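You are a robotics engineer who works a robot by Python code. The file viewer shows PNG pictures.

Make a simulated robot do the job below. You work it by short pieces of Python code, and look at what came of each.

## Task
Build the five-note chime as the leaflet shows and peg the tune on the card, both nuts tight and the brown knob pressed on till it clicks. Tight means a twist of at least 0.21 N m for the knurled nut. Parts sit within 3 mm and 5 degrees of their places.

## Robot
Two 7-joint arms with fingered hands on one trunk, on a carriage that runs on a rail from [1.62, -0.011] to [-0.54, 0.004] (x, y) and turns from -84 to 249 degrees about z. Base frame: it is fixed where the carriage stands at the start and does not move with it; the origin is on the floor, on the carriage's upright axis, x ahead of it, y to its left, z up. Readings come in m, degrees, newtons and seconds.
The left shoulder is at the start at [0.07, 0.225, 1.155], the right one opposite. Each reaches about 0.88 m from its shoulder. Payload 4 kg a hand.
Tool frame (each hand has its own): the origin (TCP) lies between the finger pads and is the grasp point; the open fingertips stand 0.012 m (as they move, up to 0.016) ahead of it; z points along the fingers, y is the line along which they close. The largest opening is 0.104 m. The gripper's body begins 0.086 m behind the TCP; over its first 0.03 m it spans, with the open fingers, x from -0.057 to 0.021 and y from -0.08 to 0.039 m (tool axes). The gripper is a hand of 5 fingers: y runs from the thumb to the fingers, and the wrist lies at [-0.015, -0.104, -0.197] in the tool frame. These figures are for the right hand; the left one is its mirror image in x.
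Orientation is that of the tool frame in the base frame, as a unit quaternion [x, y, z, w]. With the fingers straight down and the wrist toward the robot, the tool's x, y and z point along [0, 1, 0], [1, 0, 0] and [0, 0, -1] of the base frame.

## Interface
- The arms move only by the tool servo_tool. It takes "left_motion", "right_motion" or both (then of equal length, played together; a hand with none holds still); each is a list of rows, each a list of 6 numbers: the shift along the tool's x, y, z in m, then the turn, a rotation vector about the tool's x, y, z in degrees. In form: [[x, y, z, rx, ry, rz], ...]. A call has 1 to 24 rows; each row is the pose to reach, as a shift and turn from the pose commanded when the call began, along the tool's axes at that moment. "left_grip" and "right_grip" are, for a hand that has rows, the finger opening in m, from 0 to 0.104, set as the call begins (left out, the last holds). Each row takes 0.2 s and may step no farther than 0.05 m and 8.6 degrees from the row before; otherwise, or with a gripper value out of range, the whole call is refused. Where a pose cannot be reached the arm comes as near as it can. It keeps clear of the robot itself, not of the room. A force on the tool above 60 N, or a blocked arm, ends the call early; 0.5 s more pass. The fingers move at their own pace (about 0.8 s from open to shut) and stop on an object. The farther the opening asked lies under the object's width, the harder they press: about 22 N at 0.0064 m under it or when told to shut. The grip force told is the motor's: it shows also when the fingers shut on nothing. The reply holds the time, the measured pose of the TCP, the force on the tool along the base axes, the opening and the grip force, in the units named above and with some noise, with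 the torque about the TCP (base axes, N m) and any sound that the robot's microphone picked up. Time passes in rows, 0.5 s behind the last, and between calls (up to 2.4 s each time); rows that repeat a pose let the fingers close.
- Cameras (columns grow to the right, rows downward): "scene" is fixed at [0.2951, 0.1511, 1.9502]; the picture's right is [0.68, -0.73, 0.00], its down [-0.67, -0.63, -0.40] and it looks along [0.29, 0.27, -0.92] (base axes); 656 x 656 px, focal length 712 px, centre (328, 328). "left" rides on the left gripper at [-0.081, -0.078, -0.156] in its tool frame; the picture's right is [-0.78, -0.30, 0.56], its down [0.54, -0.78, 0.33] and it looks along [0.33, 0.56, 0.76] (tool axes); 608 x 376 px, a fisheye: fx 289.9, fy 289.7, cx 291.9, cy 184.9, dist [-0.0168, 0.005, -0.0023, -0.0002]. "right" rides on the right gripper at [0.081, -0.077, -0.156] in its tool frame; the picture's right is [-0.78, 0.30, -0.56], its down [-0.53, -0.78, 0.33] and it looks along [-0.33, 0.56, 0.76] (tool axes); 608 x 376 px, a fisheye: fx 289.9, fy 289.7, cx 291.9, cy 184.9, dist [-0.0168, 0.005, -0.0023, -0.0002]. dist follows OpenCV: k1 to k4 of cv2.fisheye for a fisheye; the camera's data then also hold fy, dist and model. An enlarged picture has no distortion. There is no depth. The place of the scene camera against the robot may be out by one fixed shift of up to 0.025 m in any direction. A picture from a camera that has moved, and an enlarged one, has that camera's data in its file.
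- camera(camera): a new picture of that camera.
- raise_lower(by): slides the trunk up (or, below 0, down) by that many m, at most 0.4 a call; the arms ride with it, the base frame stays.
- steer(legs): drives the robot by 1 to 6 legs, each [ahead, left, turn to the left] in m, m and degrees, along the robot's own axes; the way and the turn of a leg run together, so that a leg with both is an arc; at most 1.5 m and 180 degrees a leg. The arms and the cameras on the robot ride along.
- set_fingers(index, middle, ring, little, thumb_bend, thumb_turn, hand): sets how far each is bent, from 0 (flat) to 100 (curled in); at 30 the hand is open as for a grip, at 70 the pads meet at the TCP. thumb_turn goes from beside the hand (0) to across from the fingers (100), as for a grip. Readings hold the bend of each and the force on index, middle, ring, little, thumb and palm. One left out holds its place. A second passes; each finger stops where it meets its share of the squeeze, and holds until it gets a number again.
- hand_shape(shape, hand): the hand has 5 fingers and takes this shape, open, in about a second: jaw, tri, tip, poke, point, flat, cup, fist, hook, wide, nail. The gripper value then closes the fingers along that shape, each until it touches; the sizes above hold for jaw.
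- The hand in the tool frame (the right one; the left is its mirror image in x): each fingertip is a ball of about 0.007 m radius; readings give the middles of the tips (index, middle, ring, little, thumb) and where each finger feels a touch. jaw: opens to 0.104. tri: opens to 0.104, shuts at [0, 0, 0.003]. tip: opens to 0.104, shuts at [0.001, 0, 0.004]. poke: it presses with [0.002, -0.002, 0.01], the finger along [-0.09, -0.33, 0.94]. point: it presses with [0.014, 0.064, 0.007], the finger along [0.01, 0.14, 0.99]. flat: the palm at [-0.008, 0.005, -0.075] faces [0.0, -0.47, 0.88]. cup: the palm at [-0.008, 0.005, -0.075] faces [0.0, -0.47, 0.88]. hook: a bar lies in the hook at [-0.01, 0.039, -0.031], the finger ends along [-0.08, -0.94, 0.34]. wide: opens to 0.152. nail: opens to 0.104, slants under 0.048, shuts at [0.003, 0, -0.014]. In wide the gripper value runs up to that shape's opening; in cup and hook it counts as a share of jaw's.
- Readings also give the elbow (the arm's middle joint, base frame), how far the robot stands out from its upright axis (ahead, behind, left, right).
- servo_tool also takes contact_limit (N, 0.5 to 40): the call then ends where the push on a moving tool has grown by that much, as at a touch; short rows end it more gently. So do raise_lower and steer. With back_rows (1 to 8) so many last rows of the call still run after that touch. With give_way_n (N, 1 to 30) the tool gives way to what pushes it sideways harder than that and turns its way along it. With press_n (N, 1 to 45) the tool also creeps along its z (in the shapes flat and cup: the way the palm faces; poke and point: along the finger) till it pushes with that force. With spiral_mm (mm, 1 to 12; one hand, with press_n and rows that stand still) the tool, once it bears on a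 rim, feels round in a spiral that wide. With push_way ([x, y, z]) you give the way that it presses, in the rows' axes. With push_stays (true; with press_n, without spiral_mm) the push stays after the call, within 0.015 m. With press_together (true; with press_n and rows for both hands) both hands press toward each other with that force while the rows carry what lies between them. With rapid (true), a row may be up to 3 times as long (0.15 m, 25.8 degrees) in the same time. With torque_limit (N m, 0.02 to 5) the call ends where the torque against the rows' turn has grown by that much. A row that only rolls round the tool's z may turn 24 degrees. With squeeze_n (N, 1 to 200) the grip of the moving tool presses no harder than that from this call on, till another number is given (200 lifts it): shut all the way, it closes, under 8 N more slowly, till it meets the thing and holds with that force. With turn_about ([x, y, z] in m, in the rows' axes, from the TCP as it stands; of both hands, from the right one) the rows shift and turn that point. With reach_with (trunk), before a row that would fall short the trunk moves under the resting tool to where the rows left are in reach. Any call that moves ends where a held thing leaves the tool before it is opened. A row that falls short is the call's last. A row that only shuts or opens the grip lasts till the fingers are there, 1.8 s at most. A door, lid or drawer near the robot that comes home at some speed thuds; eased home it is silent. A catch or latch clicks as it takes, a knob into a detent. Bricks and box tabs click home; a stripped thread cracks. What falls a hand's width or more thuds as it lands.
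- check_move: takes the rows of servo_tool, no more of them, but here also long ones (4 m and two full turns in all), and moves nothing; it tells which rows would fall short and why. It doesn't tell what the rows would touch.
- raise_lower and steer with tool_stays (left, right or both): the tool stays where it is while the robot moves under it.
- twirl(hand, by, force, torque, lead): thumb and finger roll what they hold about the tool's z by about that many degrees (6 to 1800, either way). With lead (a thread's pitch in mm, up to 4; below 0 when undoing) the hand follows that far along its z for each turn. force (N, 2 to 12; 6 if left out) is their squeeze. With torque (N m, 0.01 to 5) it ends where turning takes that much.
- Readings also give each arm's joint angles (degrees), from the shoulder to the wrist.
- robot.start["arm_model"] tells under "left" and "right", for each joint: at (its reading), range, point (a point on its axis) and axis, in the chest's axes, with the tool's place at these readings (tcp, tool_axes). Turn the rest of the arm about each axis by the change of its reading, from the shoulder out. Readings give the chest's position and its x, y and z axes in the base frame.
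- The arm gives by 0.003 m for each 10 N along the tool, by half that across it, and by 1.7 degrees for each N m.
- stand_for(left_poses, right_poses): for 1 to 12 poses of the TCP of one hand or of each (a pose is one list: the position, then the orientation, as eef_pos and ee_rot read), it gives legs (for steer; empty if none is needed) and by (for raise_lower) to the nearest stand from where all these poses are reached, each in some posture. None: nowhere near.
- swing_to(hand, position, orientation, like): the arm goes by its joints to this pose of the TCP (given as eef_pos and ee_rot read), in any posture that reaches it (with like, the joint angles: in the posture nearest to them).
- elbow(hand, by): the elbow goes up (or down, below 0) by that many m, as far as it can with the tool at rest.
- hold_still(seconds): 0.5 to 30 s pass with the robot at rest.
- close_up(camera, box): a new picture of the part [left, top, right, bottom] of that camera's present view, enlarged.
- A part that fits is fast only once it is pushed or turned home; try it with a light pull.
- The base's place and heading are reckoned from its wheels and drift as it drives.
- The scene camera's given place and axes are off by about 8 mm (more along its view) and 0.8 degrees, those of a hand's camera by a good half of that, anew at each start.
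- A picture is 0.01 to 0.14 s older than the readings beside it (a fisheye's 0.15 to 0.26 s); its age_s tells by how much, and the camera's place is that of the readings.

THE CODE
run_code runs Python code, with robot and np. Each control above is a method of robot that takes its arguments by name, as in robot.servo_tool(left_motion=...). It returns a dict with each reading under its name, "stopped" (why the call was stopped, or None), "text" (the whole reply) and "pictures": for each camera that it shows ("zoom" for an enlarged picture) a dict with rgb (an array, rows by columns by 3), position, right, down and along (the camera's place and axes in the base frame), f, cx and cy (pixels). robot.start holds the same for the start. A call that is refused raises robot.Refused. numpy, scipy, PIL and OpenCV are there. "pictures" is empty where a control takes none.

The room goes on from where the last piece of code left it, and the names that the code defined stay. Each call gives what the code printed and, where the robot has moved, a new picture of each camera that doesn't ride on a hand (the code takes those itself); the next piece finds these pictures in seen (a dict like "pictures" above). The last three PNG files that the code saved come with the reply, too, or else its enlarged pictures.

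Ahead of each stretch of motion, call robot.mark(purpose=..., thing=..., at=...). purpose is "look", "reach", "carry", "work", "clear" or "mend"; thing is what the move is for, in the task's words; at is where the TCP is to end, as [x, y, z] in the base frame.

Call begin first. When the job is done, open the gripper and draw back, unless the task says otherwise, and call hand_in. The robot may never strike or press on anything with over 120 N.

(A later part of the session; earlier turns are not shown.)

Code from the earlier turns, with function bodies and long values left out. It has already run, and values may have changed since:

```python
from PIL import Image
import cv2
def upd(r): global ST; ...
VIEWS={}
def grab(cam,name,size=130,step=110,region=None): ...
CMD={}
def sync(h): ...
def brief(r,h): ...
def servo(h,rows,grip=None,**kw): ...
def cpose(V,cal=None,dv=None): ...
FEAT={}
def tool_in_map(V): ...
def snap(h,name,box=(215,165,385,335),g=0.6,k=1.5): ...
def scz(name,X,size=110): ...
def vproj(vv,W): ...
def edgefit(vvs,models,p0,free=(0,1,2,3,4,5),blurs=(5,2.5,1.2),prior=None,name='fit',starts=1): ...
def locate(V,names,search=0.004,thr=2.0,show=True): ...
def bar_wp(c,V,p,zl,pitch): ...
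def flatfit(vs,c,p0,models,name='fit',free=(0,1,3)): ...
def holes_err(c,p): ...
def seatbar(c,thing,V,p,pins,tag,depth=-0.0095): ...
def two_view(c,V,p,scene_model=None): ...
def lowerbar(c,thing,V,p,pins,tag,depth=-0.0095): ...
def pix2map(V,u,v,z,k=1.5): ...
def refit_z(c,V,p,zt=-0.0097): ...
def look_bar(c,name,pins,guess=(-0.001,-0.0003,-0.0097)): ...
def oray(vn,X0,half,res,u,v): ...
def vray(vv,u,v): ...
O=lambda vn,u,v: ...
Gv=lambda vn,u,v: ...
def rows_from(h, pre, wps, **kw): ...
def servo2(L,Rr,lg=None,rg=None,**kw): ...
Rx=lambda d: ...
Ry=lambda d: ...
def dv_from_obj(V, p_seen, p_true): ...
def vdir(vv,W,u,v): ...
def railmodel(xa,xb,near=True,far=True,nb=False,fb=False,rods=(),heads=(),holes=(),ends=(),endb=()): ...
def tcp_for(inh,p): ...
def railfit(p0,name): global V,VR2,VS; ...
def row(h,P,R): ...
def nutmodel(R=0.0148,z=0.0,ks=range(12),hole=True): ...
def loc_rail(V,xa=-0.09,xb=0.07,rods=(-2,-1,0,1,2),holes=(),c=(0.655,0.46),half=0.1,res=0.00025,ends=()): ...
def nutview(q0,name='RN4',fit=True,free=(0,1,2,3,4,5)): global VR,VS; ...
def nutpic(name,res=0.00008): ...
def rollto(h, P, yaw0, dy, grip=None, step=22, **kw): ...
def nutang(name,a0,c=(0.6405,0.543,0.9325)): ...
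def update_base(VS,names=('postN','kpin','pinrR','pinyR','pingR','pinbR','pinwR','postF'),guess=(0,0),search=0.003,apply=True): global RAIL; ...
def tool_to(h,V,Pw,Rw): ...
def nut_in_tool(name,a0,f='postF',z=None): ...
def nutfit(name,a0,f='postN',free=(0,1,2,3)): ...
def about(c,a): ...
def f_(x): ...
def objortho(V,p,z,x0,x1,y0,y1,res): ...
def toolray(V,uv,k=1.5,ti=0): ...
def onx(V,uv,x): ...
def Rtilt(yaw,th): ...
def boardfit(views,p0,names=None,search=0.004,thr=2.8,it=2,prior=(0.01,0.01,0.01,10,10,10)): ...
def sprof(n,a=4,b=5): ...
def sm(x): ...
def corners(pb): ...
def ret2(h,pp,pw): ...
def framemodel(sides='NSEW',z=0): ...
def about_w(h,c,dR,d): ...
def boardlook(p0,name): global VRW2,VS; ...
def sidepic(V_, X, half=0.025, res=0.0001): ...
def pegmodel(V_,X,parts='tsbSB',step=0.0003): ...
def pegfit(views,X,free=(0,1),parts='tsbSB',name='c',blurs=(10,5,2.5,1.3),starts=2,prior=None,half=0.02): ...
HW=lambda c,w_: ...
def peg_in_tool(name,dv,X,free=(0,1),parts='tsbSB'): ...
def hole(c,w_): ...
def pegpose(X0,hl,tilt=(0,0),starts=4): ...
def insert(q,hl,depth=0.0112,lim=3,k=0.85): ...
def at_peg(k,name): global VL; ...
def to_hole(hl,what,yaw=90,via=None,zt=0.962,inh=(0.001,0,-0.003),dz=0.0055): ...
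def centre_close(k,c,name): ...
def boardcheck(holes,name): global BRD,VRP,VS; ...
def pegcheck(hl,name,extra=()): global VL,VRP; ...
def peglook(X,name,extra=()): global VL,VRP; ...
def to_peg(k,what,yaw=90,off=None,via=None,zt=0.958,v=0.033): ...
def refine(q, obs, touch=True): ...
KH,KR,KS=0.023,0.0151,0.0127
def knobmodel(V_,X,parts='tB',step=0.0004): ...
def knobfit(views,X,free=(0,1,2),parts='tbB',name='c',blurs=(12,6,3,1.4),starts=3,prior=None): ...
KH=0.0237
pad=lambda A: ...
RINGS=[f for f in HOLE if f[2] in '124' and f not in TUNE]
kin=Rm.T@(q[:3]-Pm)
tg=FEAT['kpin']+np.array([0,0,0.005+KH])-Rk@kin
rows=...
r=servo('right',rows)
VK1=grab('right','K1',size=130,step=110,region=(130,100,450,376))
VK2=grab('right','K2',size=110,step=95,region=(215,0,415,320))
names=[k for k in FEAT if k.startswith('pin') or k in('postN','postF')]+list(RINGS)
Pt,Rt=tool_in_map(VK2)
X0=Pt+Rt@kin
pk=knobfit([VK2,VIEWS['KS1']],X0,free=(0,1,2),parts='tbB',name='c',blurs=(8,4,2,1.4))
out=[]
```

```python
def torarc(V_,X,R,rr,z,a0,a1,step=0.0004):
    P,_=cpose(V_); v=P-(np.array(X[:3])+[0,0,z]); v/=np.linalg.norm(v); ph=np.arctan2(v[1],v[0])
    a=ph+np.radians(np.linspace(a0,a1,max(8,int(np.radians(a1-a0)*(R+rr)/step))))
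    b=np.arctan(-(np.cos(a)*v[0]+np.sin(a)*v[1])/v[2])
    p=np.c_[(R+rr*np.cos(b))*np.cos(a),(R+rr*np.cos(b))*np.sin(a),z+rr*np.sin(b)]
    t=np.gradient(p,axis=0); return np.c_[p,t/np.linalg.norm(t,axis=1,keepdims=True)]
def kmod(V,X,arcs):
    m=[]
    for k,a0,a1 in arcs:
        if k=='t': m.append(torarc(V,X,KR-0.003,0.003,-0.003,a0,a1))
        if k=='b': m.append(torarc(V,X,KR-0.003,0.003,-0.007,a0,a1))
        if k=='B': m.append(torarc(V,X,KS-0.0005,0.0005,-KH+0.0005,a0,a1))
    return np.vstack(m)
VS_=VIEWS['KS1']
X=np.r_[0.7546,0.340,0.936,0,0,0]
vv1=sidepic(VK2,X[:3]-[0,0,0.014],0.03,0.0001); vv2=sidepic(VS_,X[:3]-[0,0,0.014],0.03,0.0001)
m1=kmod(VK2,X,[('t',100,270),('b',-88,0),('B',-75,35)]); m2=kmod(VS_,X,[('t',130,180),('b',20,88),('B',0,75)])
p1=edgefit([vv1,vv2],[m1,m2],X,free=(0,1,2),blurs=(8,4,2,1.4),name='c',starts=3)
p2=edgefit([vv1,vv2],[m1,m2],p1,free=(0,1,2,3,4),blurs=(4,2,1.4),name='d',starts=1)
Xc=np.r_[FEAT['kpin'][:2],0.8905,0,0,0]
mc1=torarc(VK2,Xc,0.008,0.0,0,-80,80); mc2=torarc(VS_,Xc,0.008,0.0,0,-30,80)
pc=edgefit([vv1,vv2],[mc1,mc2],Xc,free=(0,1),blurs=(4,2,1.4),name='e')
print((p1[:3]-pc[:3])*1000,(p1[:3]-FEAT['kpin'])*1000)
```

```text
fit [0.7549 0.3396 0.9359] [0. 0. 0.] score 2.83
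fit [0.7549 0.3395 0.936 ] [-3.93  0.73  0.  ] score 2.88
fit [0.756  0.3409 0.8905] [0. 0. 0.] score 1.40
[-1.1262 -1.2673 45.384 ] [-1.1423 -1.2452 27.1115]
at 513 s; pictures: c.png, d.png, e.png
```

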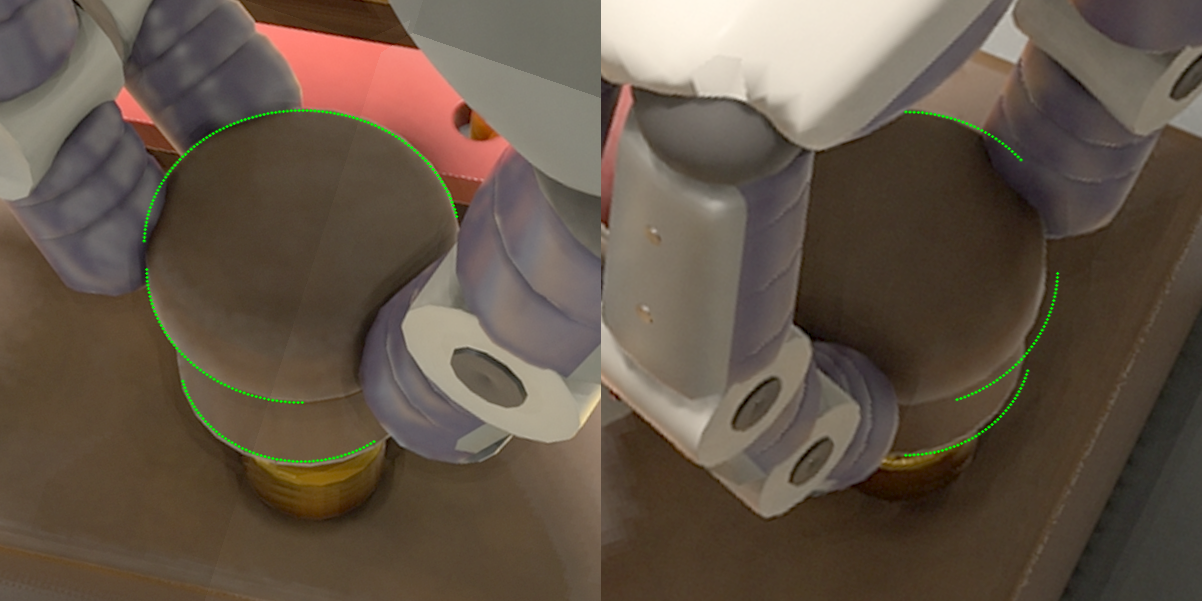

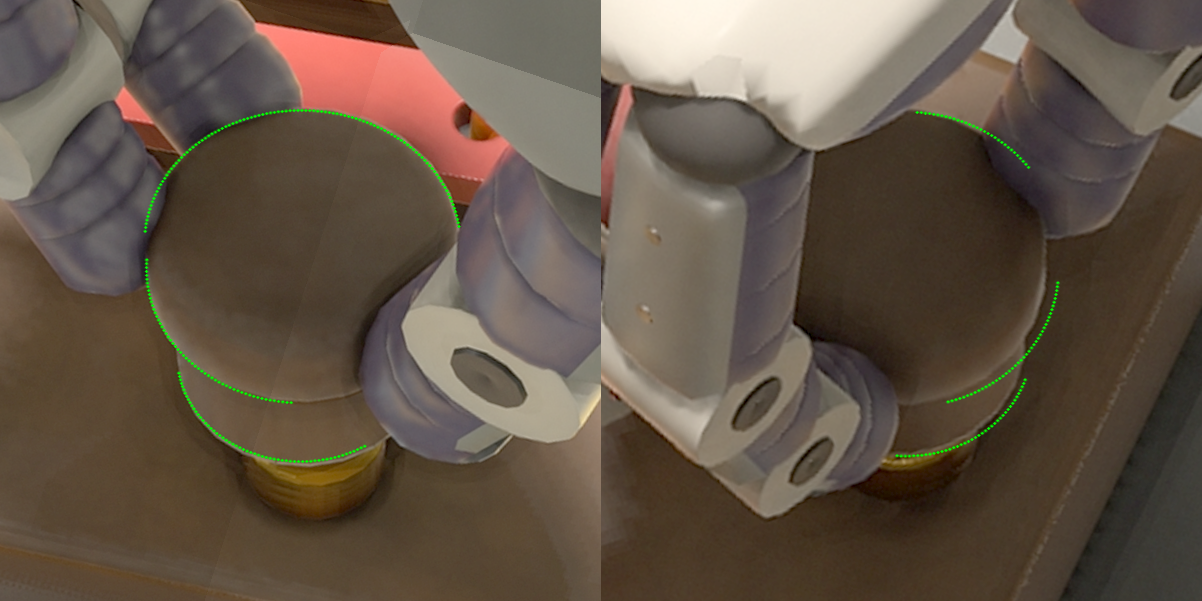

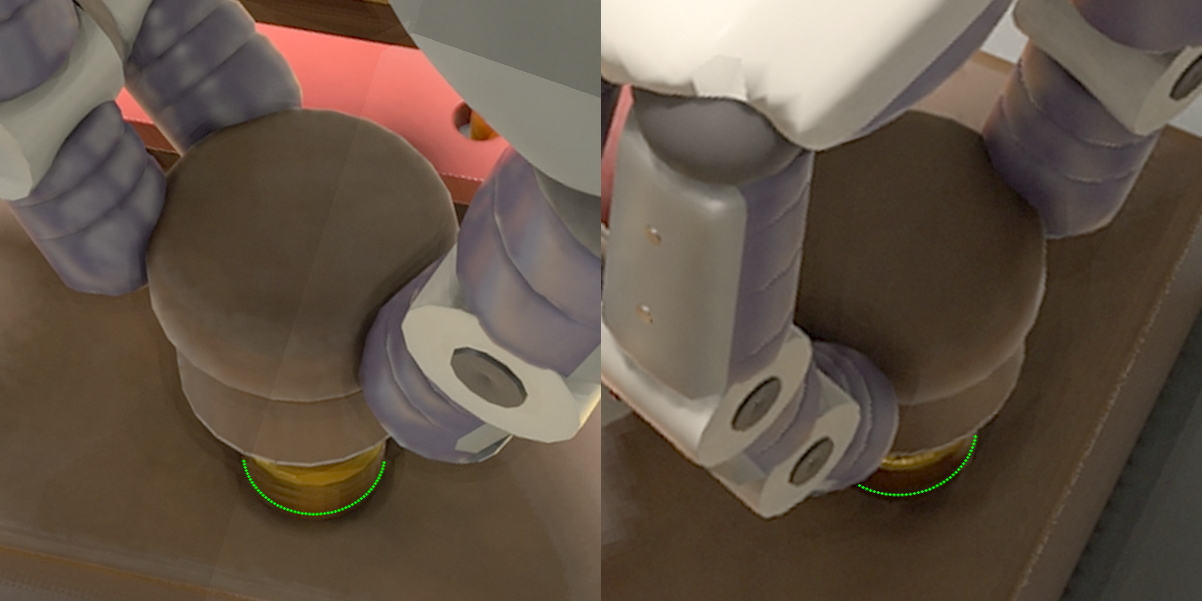

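```python
P0,R0=CMD['right']
d=np.array([0.00125,0.0006,0])
rows=[row('right',P0+d+[0,0,-z],R0) for z in (0.0003,0.001,0.003,0.006,0.009,0.012,0.015)]
robot.mark(purpose='carry',thing='brown knob',at=[float(x) for x in P0+d+[0,0,-0.015]])
r=servo('right',rows,contact_limit=3)
print([l for l in r['text'].split('\n') if 'sound' in l or 'stop' in l or 'click' in l])
VK3=snap('right','K3',box=(235,195,335,295))
```

```text
t515.3 right pos [0.755  0.3415 0.9202] yaw 149.08 tilt [-0.07  0.36] F [-1.9, 0.1, -1.6] T [-0.02, 0.04, -0.01] open 0.0205 gf 22.2 ff [11.4, 11.2, 0.1, 0.0, 19.6, 0.0] stop: stopped in row 7 (right hand): the force on the tool changed by as much as was asked; the commanded pose now lies on the row's line, as far along as the tool got
   extra {'right_touch': [[0.0064, 0.0128, 0.004], [-0.0071, 0.0135, 0.004], None, None, [0.0003, -0.013, 0.0028]], "right joints allow a turn about the tool's z of": [140.0, -240.0], 'heard': 'snap', 'stopped in row 7 (right hand)': "the force on the tool changed by as much as was asked; the commanded pose now lies on the row's line, as far along as the tool got"}
["stopped in row 7 (right hand): the force on the tool changed by as much as was asked; the commanded pose now lies on the row's line, as far along as the tool got"]
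at 515 s; pictures: scene, snap.png
```

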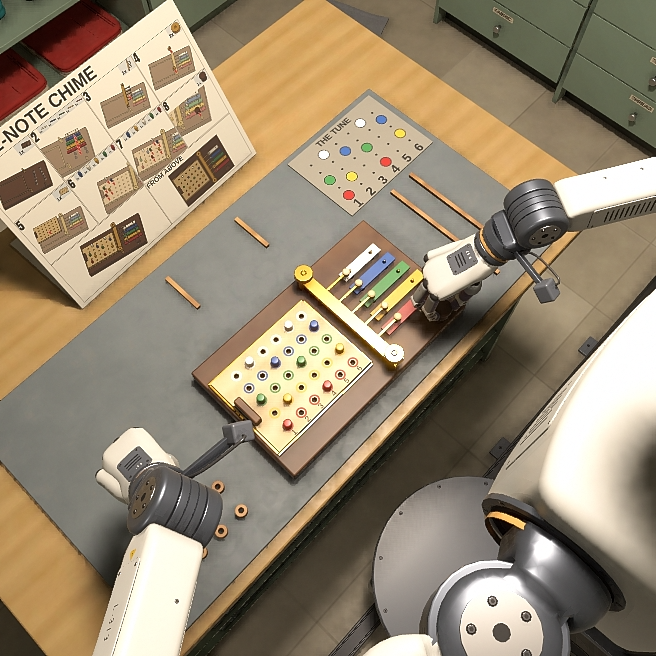

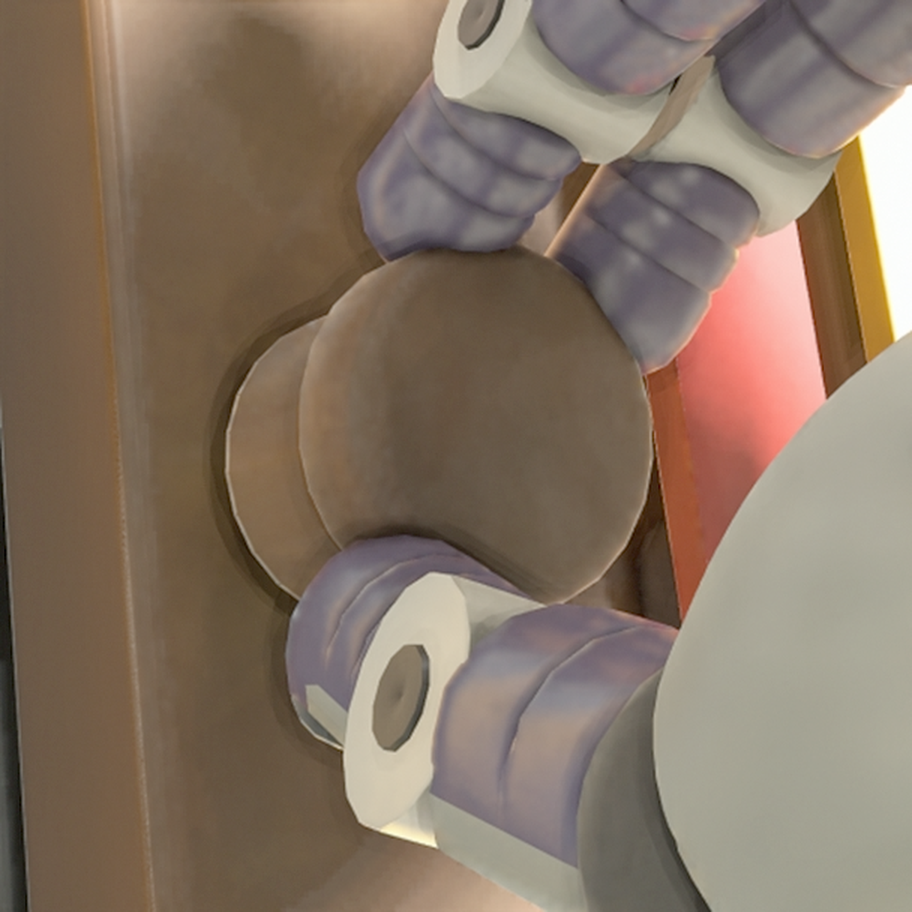

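```python
print(r['text'][-600:])
P0,R0=CMD['right']
robot.mark(purpose='work',thing='brown knob',at=[float(x) for x in P0+[0,0,-0.003]])
r=servo('right',[[0,0,z,0,0,0] for z in (0.002,0.004,0.006)],contact_limit=12)
print(r.get('heard'))
VK4=snap('right','K4',box=(235,195,335,295))
```

```text
right_joint angles: [4.1, 60.1, -42.0, 128.9, 47.2, -47.3, -5.0]
right_elbow: [1.11, 0.1072, 1.1586]
right joints allow a turn about the tool's z of: [140.0, -240.0]
trunk travel left (down, up): [-0.836, 0.104]
robot x, y, heading: [0.5971, -0.0025, 91.5]
stands out: [0.509, 0.228, 1.36, 1.248]
chest position: [0.5955, -0.0032, 1.3416]
chest axes: [[-0.0289, 0.9996, 0.0], [-0.9996, -0.0289, -0.0001], [-0.0001, 0.0, 1.0]]
heard: snap
stopped in row 7 (right hand): the force on the tool changed by as much as was asked; the commanded pose now lies on the row's line, as far along as the tool got
t516.1 right pos [0.7545 0.34   0.9199] yaw 149.08 tilt [0.13 0.47] F [-0.3, -2.8, 10.4] T [-0.05, 0.01, 0.0] open 0.0211 gf 21.7 ff [12.4, 11.2, 0.0, 0.0, 23.3, 0.0] stop: None
   extra {'right_touch': [[0.0071, 0.0132, 0.0046], [-0.007, 0.012, 0.0042], None, None, [0.0008, -0.0137, 0.0032]], "right joints allow a turn about the tool's z of": [140.0, -240.0]}
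None
at 516 s; pictures: scene, snap.png
```

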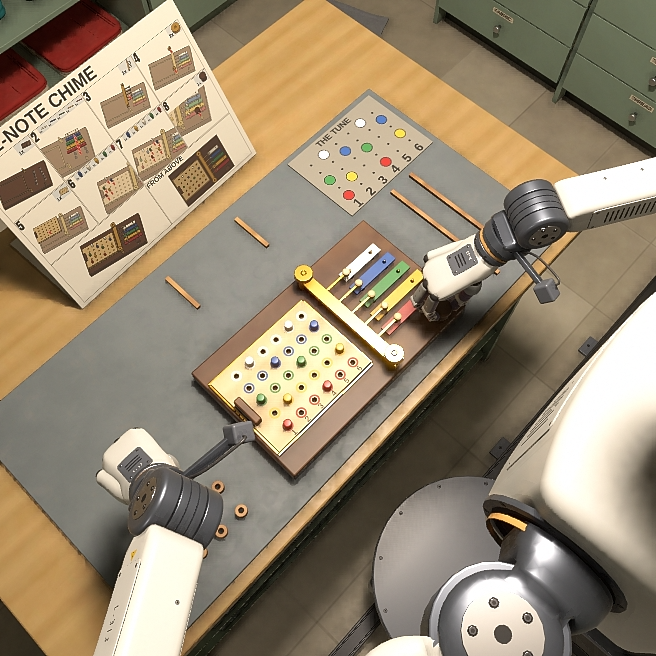

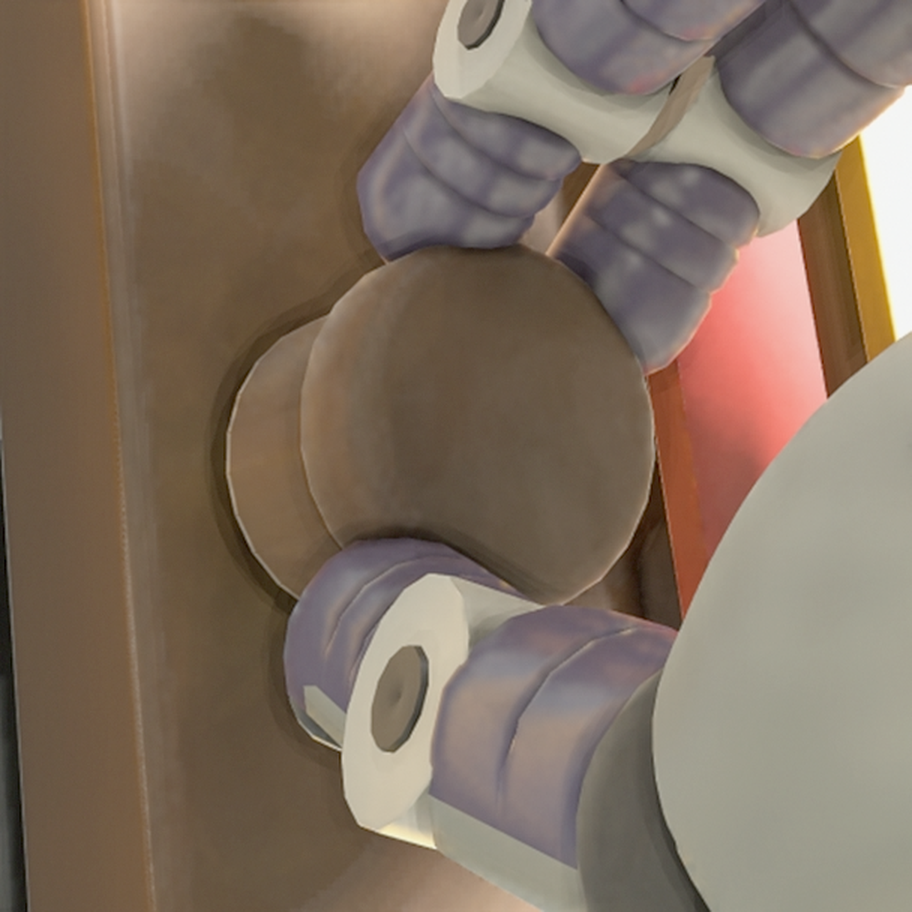

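```python
Pc,R0=CMD['right']
robot.mark(purpose='work',thing='brown knob',at=[float(x) for x in Pc+[0,0,0.0068]])
r=servo('right',[[0,0,z,0,0,0] for z in (-0.003,-0.0058,-0.0068,-0.0068)])
print(r.get('heard'),[l for l in r['text'].split('\n') if 'mean' in l])
VK5=grab('right','K5',size=110,step=95,region=(215,0,415,320))
scz('KS5',[0.756,0.341,0.92],size=90); VIEWS['KS5']['dv']=VIEWS['S6']['dv']
locate(VK5,['postN','postF']+list(RINGS),show=False)
Pt,Rt=tool_in_map(VK5); X=np.r_[Pt+Rt@kin,0,0,0]; print(X)
VS_=VIEWS['KS5']
vv1=sidepic(VK5,X[:3]-[0,0,0.014],0.03,0.0001); vv2=sidepic(VS_,X[:3]-[0,0,0.014],0.03,0.0001)
m1=kmod(VK5,X,[('t',100,270),('b',-88,0),('B',-75,35)]); m2=kmod(VS_,X,[('t',130,180),('b',20,88),('B',0,75)])
p1=edgefit([vv1,vv2],[m1,m2],X,free=(0,1,2),blurs=(8,4,2,1.4),name='c',starts=3)
print((p1[:3]-FEAT['kpin'])*1000)
```

```text
t517.0 right pos [0.7543 0.3399 0.919 ] yaw 149.23 tilt [-0.27  0.24] F [-3.6, -0.8, -3.4] T [-0.01, 0.04, 0.03] open 0.021 gf 22.5 ff [11.8, 10.1, 0.0, 0.0, 18.6, 0.0] stop: None
   extra {'right_touch': [[0.0067, 0.0131, 0.0036], [-0.0069, 0.0126, 0.004], None, None, [-0.0004, -0.0127, 0.0027]], "right joints allow a turn about the tool's z of": [130.0, -240.0]}
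None []
K5 8 tiles 13.6s [0.781  0.2315 1.0763]
locate {'postN': 0.44, 'postF': 0.52, 'h01': 0.17, 'h11': 0.03, 'h12': 0.04, 'h14': 0.11, 'h22': 0.03, 'h24': 0.05, 'h31': 0.06, 'h41': 0.15, 'h42': 0.14, 'h44': 0.12, 'h52': 0.15, 'h54': 0.14} dv [ 1.1 -0.6 -1.7] [ 0.03 -0.05  0.07]
[0.7556 0.3403 0.9227 0.     0.     0.    ]
fit [0.756  0.3407 0.921 ] [0. 0. 0.] score 2.98
[-0.0136 -0.1314 12.2714]
at 517 s; pictures: scene, c.png
```

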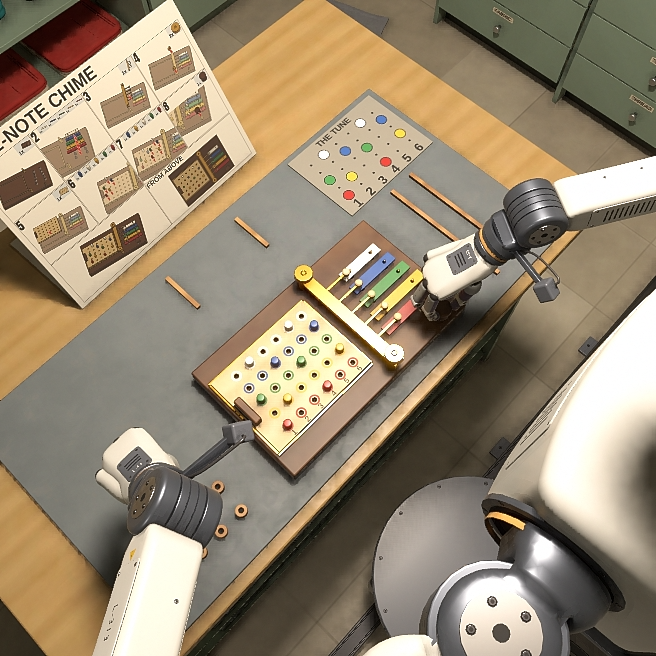

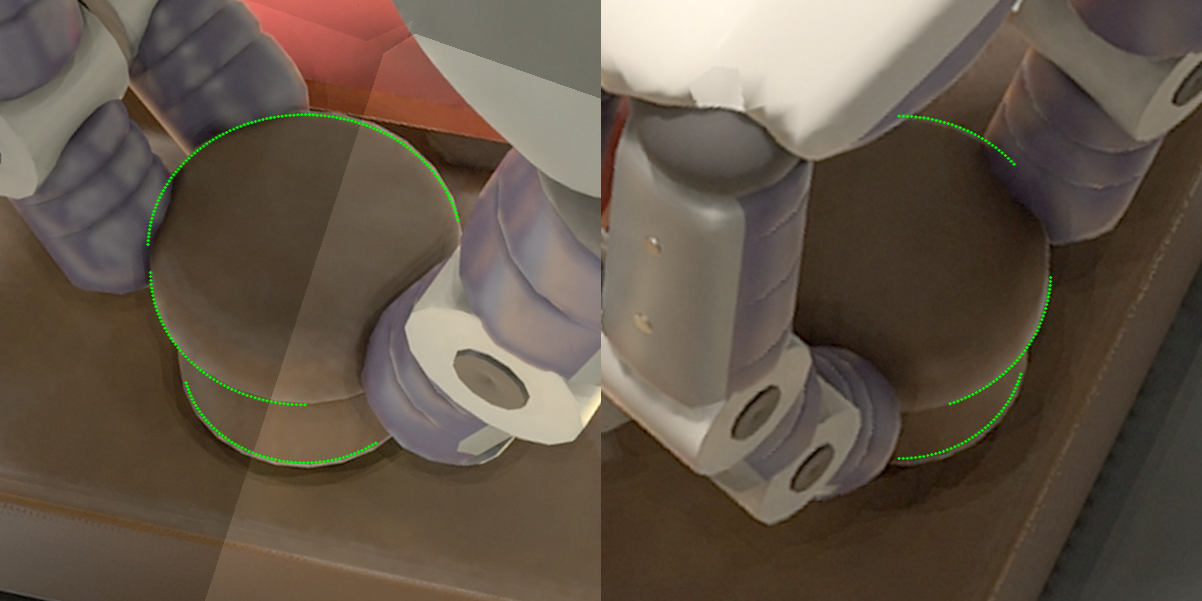

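```python
Pc,R0=CMD['right']
end=np.array([0.83,0.25,1.05])
rows=rows_from('right',[-0.0005,0.0,0.006,0.02],[(Pc+[0,0,0.075],R0),(end,R0)],v=0.04)
print(len(rows))
cm=robot.check_move(right_motion=[[float(x) for x in q] for q in rows]); print(cm['text'][:300])
robot.mark(purpose='clear',thing='brown knob',at=[float(x) for x in end])
r=upd(robot.servo_tool(right_motion=[[float(x) for x in q] for q in rows],right_grip=0.05,left_motion=[[0.]*6]*len(rows),left_grip=0.05))
sync('right'); brief(r,'right'); print(r.get('heard'),r['left_opening'])
z1=robot.close_up(camera='scene',box=[180,205,480,505])['pictures']['zoom']
Image.fromarray(z1['rgb']).resize((1100,1100),Image.LANCZOS).save('a.png')
z2=robot.close_up(camera='scene',box=[330,230,480,380])['pictures']['zoom']
Image.fromarray(z2['rgb']).resize((1000,1000),Image.LANCZOS).save('b.png')
p=robot.camera(camera='right')['pictures']['right']
Image.fromarray(p['rgb']).resize((1216,752),Image.LANCZOS).save('c.png')
```

```text
13
right hand would fall short: row 8, 9, 10, 11, 12, 13 (row 8: joint 4 at its end (1 is at the shoulder); short by 0.006 m and 0.0 degrees; the last pose is in reach with the trunk moved by 0.1 m; with reach_with the robot looks for a place from which the rows are in reach)
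right fingertips at the la
t520.8 right pos [0.7801 0.3097 1.0155] yaw 149.23 tilt [0.03 0.41] F [0.3, 0.9, 0.4] T [0.03, 0.01, -0.02] open 0.0503 gf 0.0 ff [0.0, 0.0, 0.0, 0.0, 0.0, 0.0] stop: None
   extra {'right hand out of reach, approached as far as the arm can': 'row 8 (row 8: joint 4 at its end (1 is at the shoulder); short by 0.007 m and 0.0 degrees)', "left joints allow a turn about the tool's z of": [220.0, -110.0], "right joints allow a turn about the tool's z of": [0.0, -240.0]}
None 0.0491
at 521 s; pictures: scene, a.png, b.png, c.png
```

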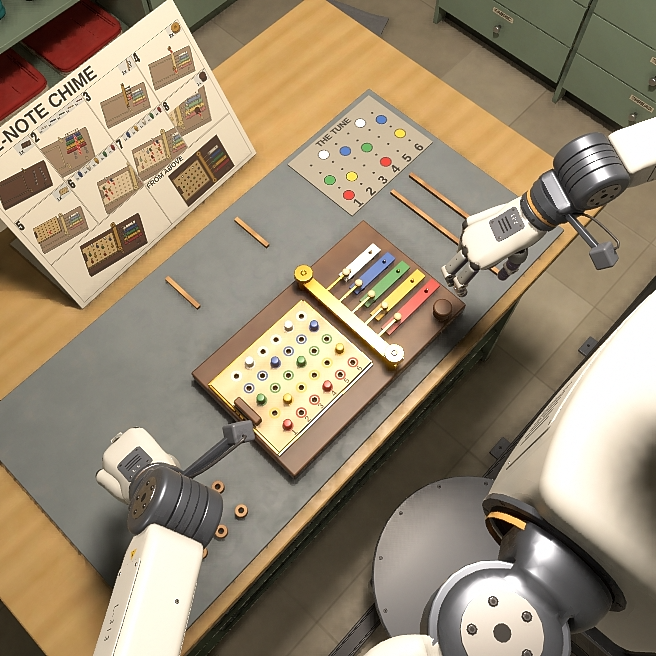

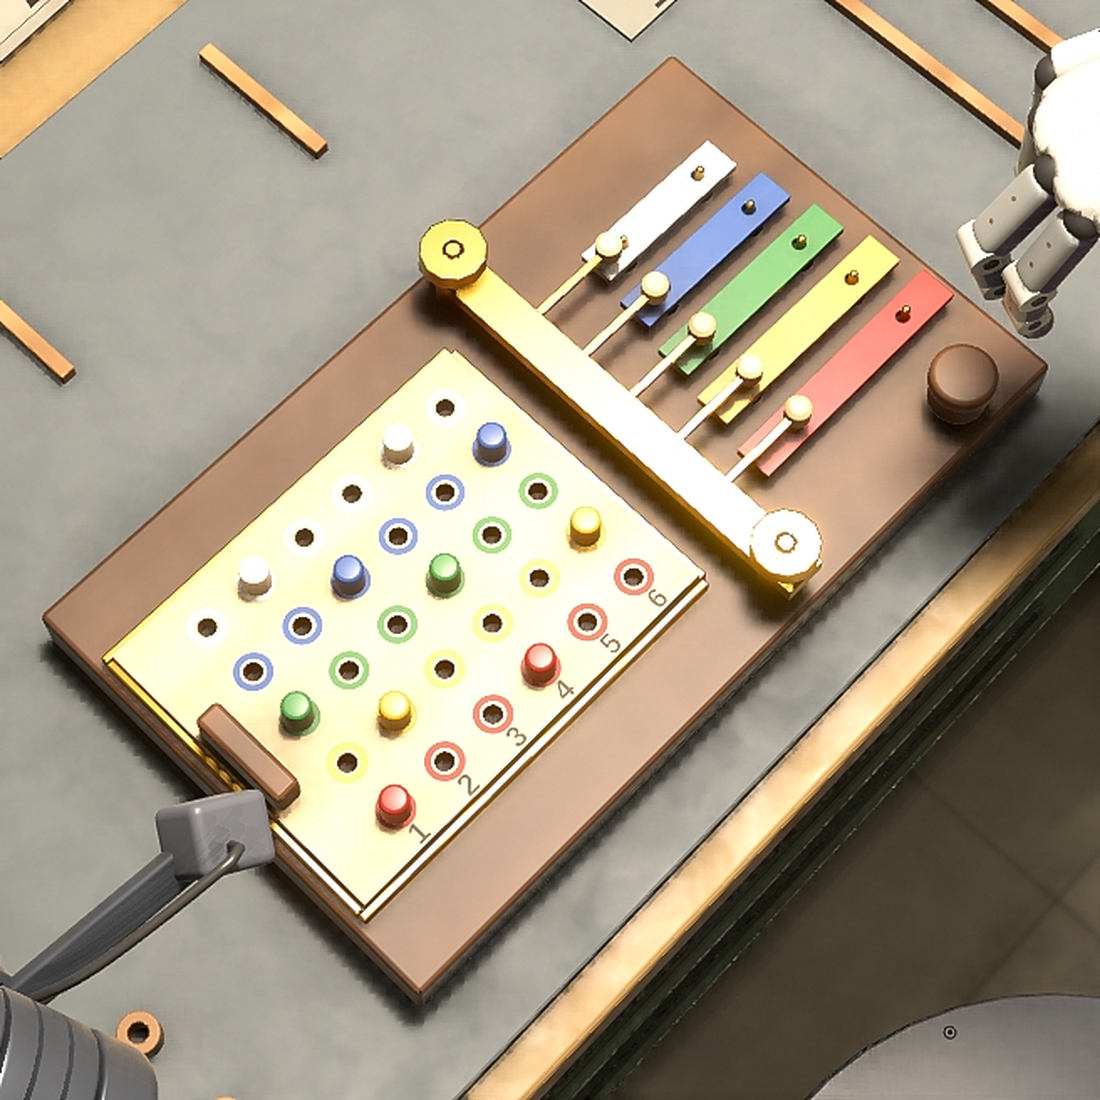

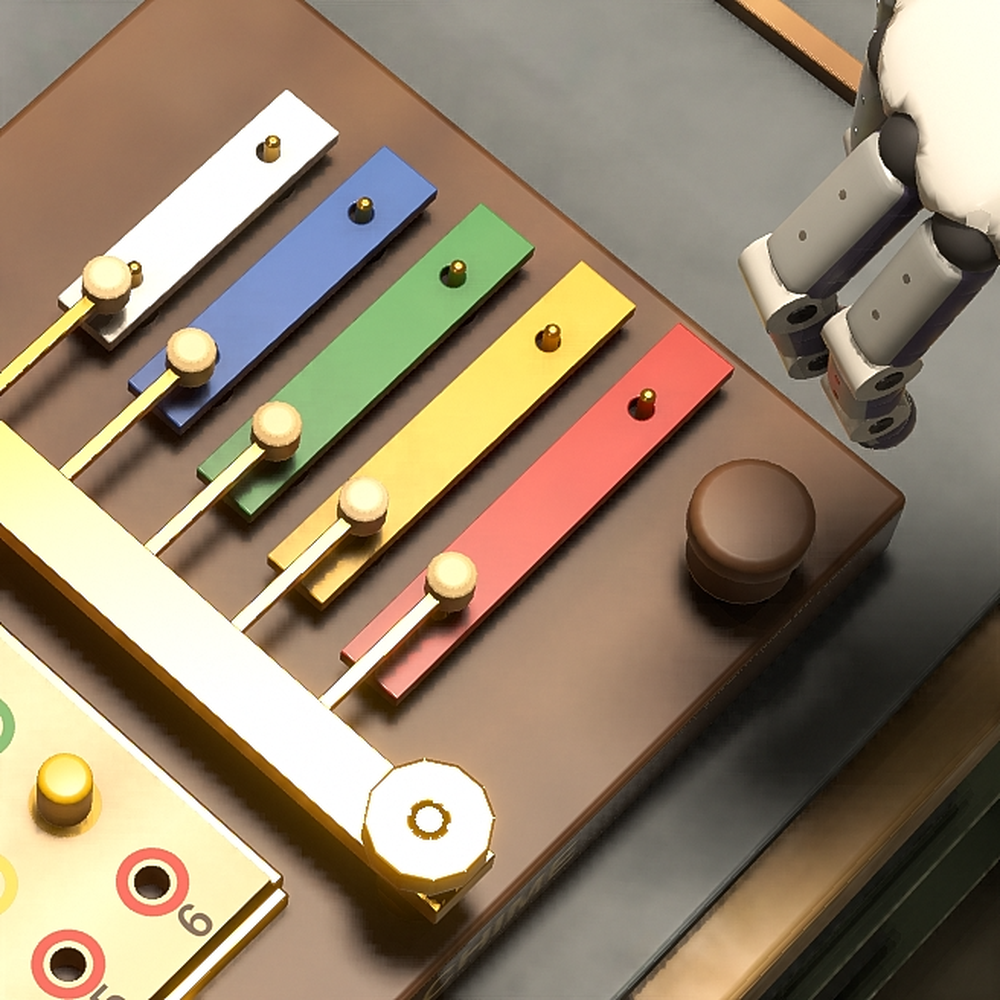

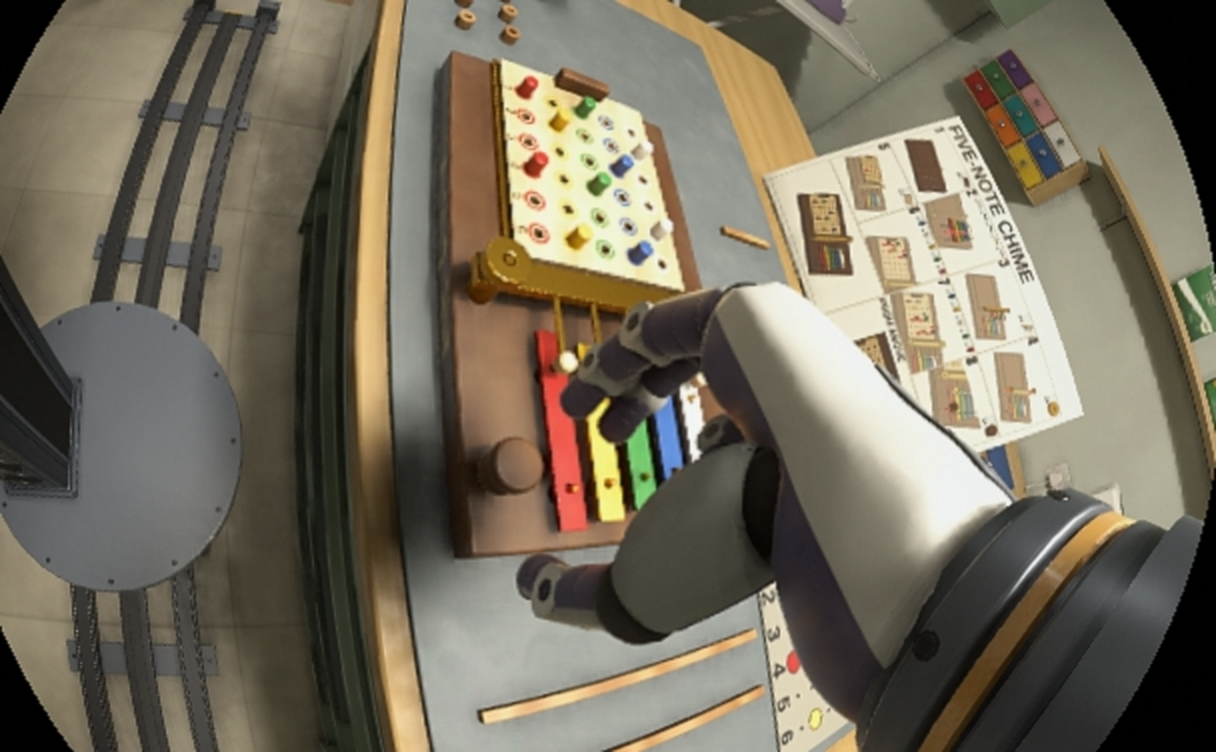

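```python
robot.mark(purpose='clear',thing='chime',at=[0.78,0.31,1.085])
r=upd(robot.raise_lower(by=0.07)); sync('right'); sync('left'); brief(r,'right'); print(r['left_eef_pos'],r.get('heard'))
def zz(box,n,s=1000):
    z=robot.close_up(camera='scene',box=box)['pictures']['zoom']
    Image.fromarray(z['rgb']).resize((s,s),Image.LANCZOS).save(n)
zz([60,110,250,300],'a.png',1100)
zz([280,80,440,240],'b.png',700)
zz([180,205,480,505],'c.png',1100)
```

```text
t522.3 right pos [0.7809 0.3078 1.0833] yaw 149.23 tilt [-0.07  0.36] F [-0.1, 0.1, 0.5] T [-0.03, 0.01, -0.03] open 0.0503 gf 0.0 ff [0.1, 0.0, 0.0, 0.0, 0.0, 0.0] stop: None
[0.2813, 0.4378, 1.0897] None
at 522 s; pictures: scene, a.png, b.png, c.png
```

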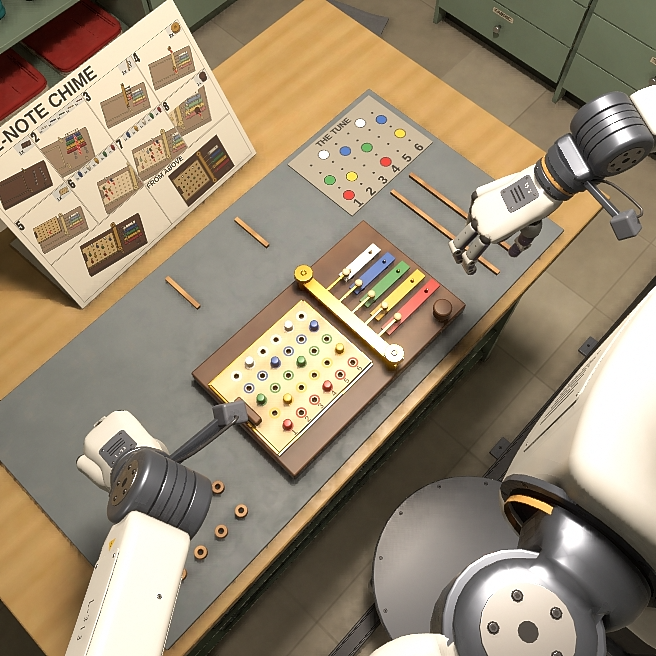

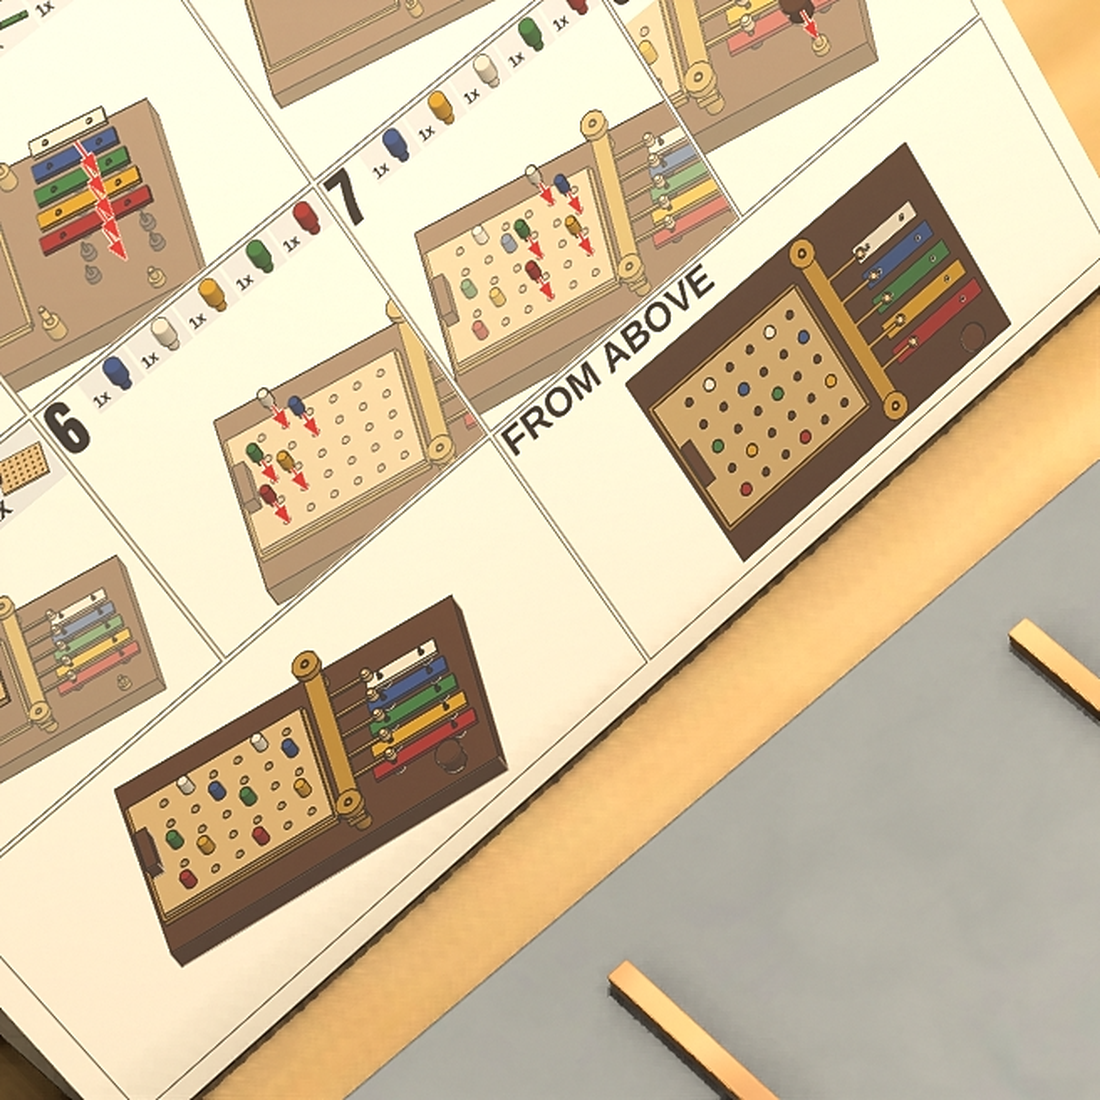

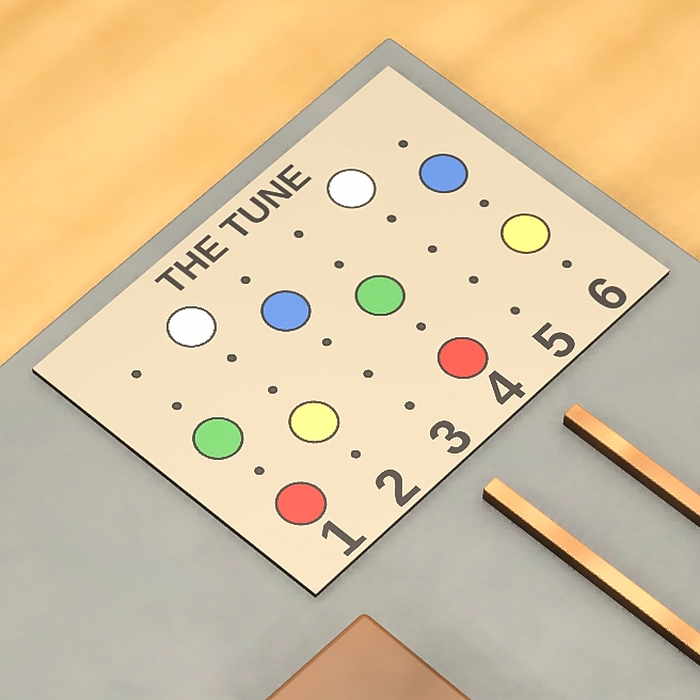

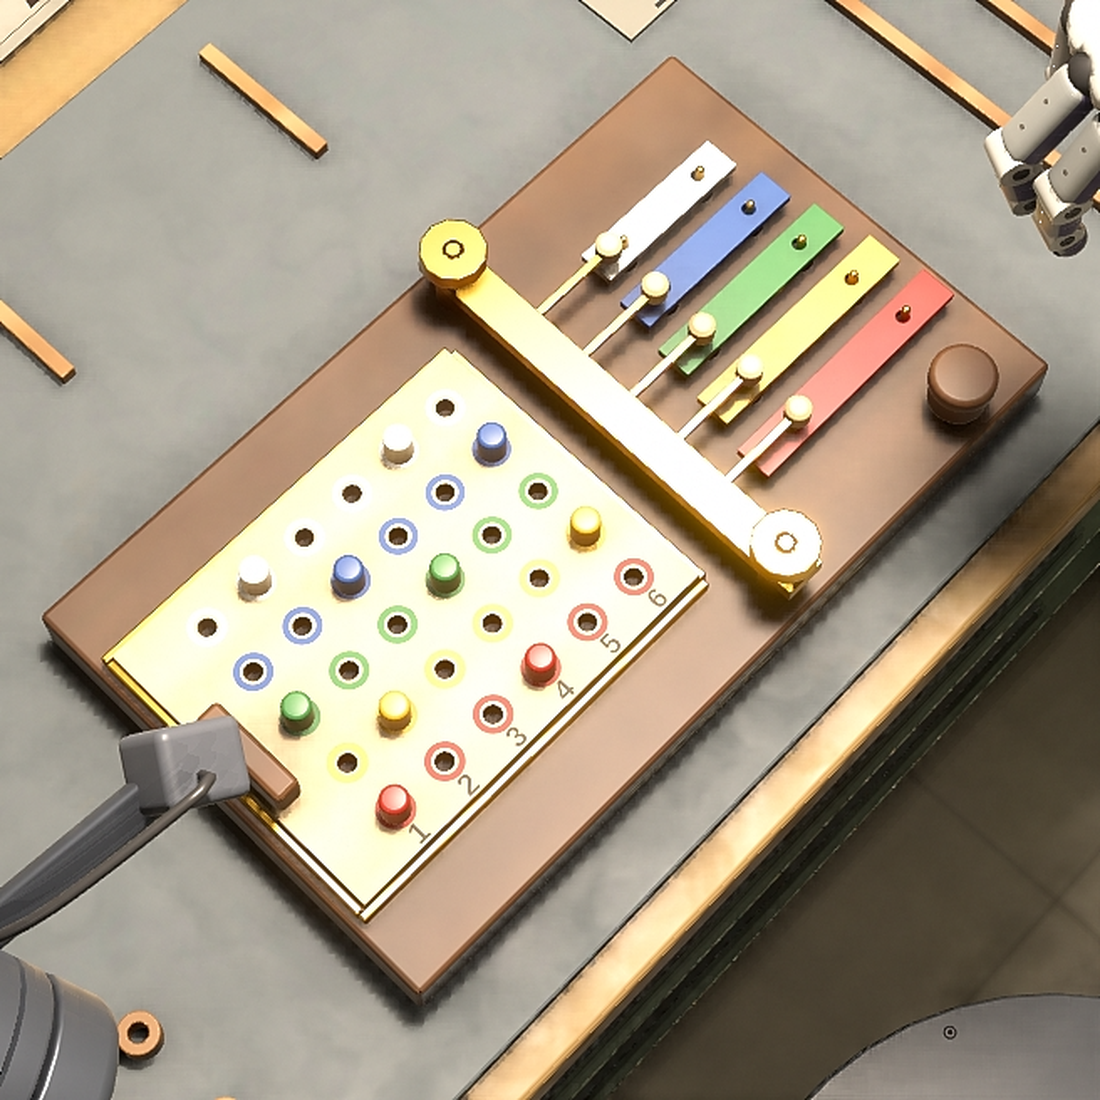

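Request:
hand_in()

```text
Handed in.
```

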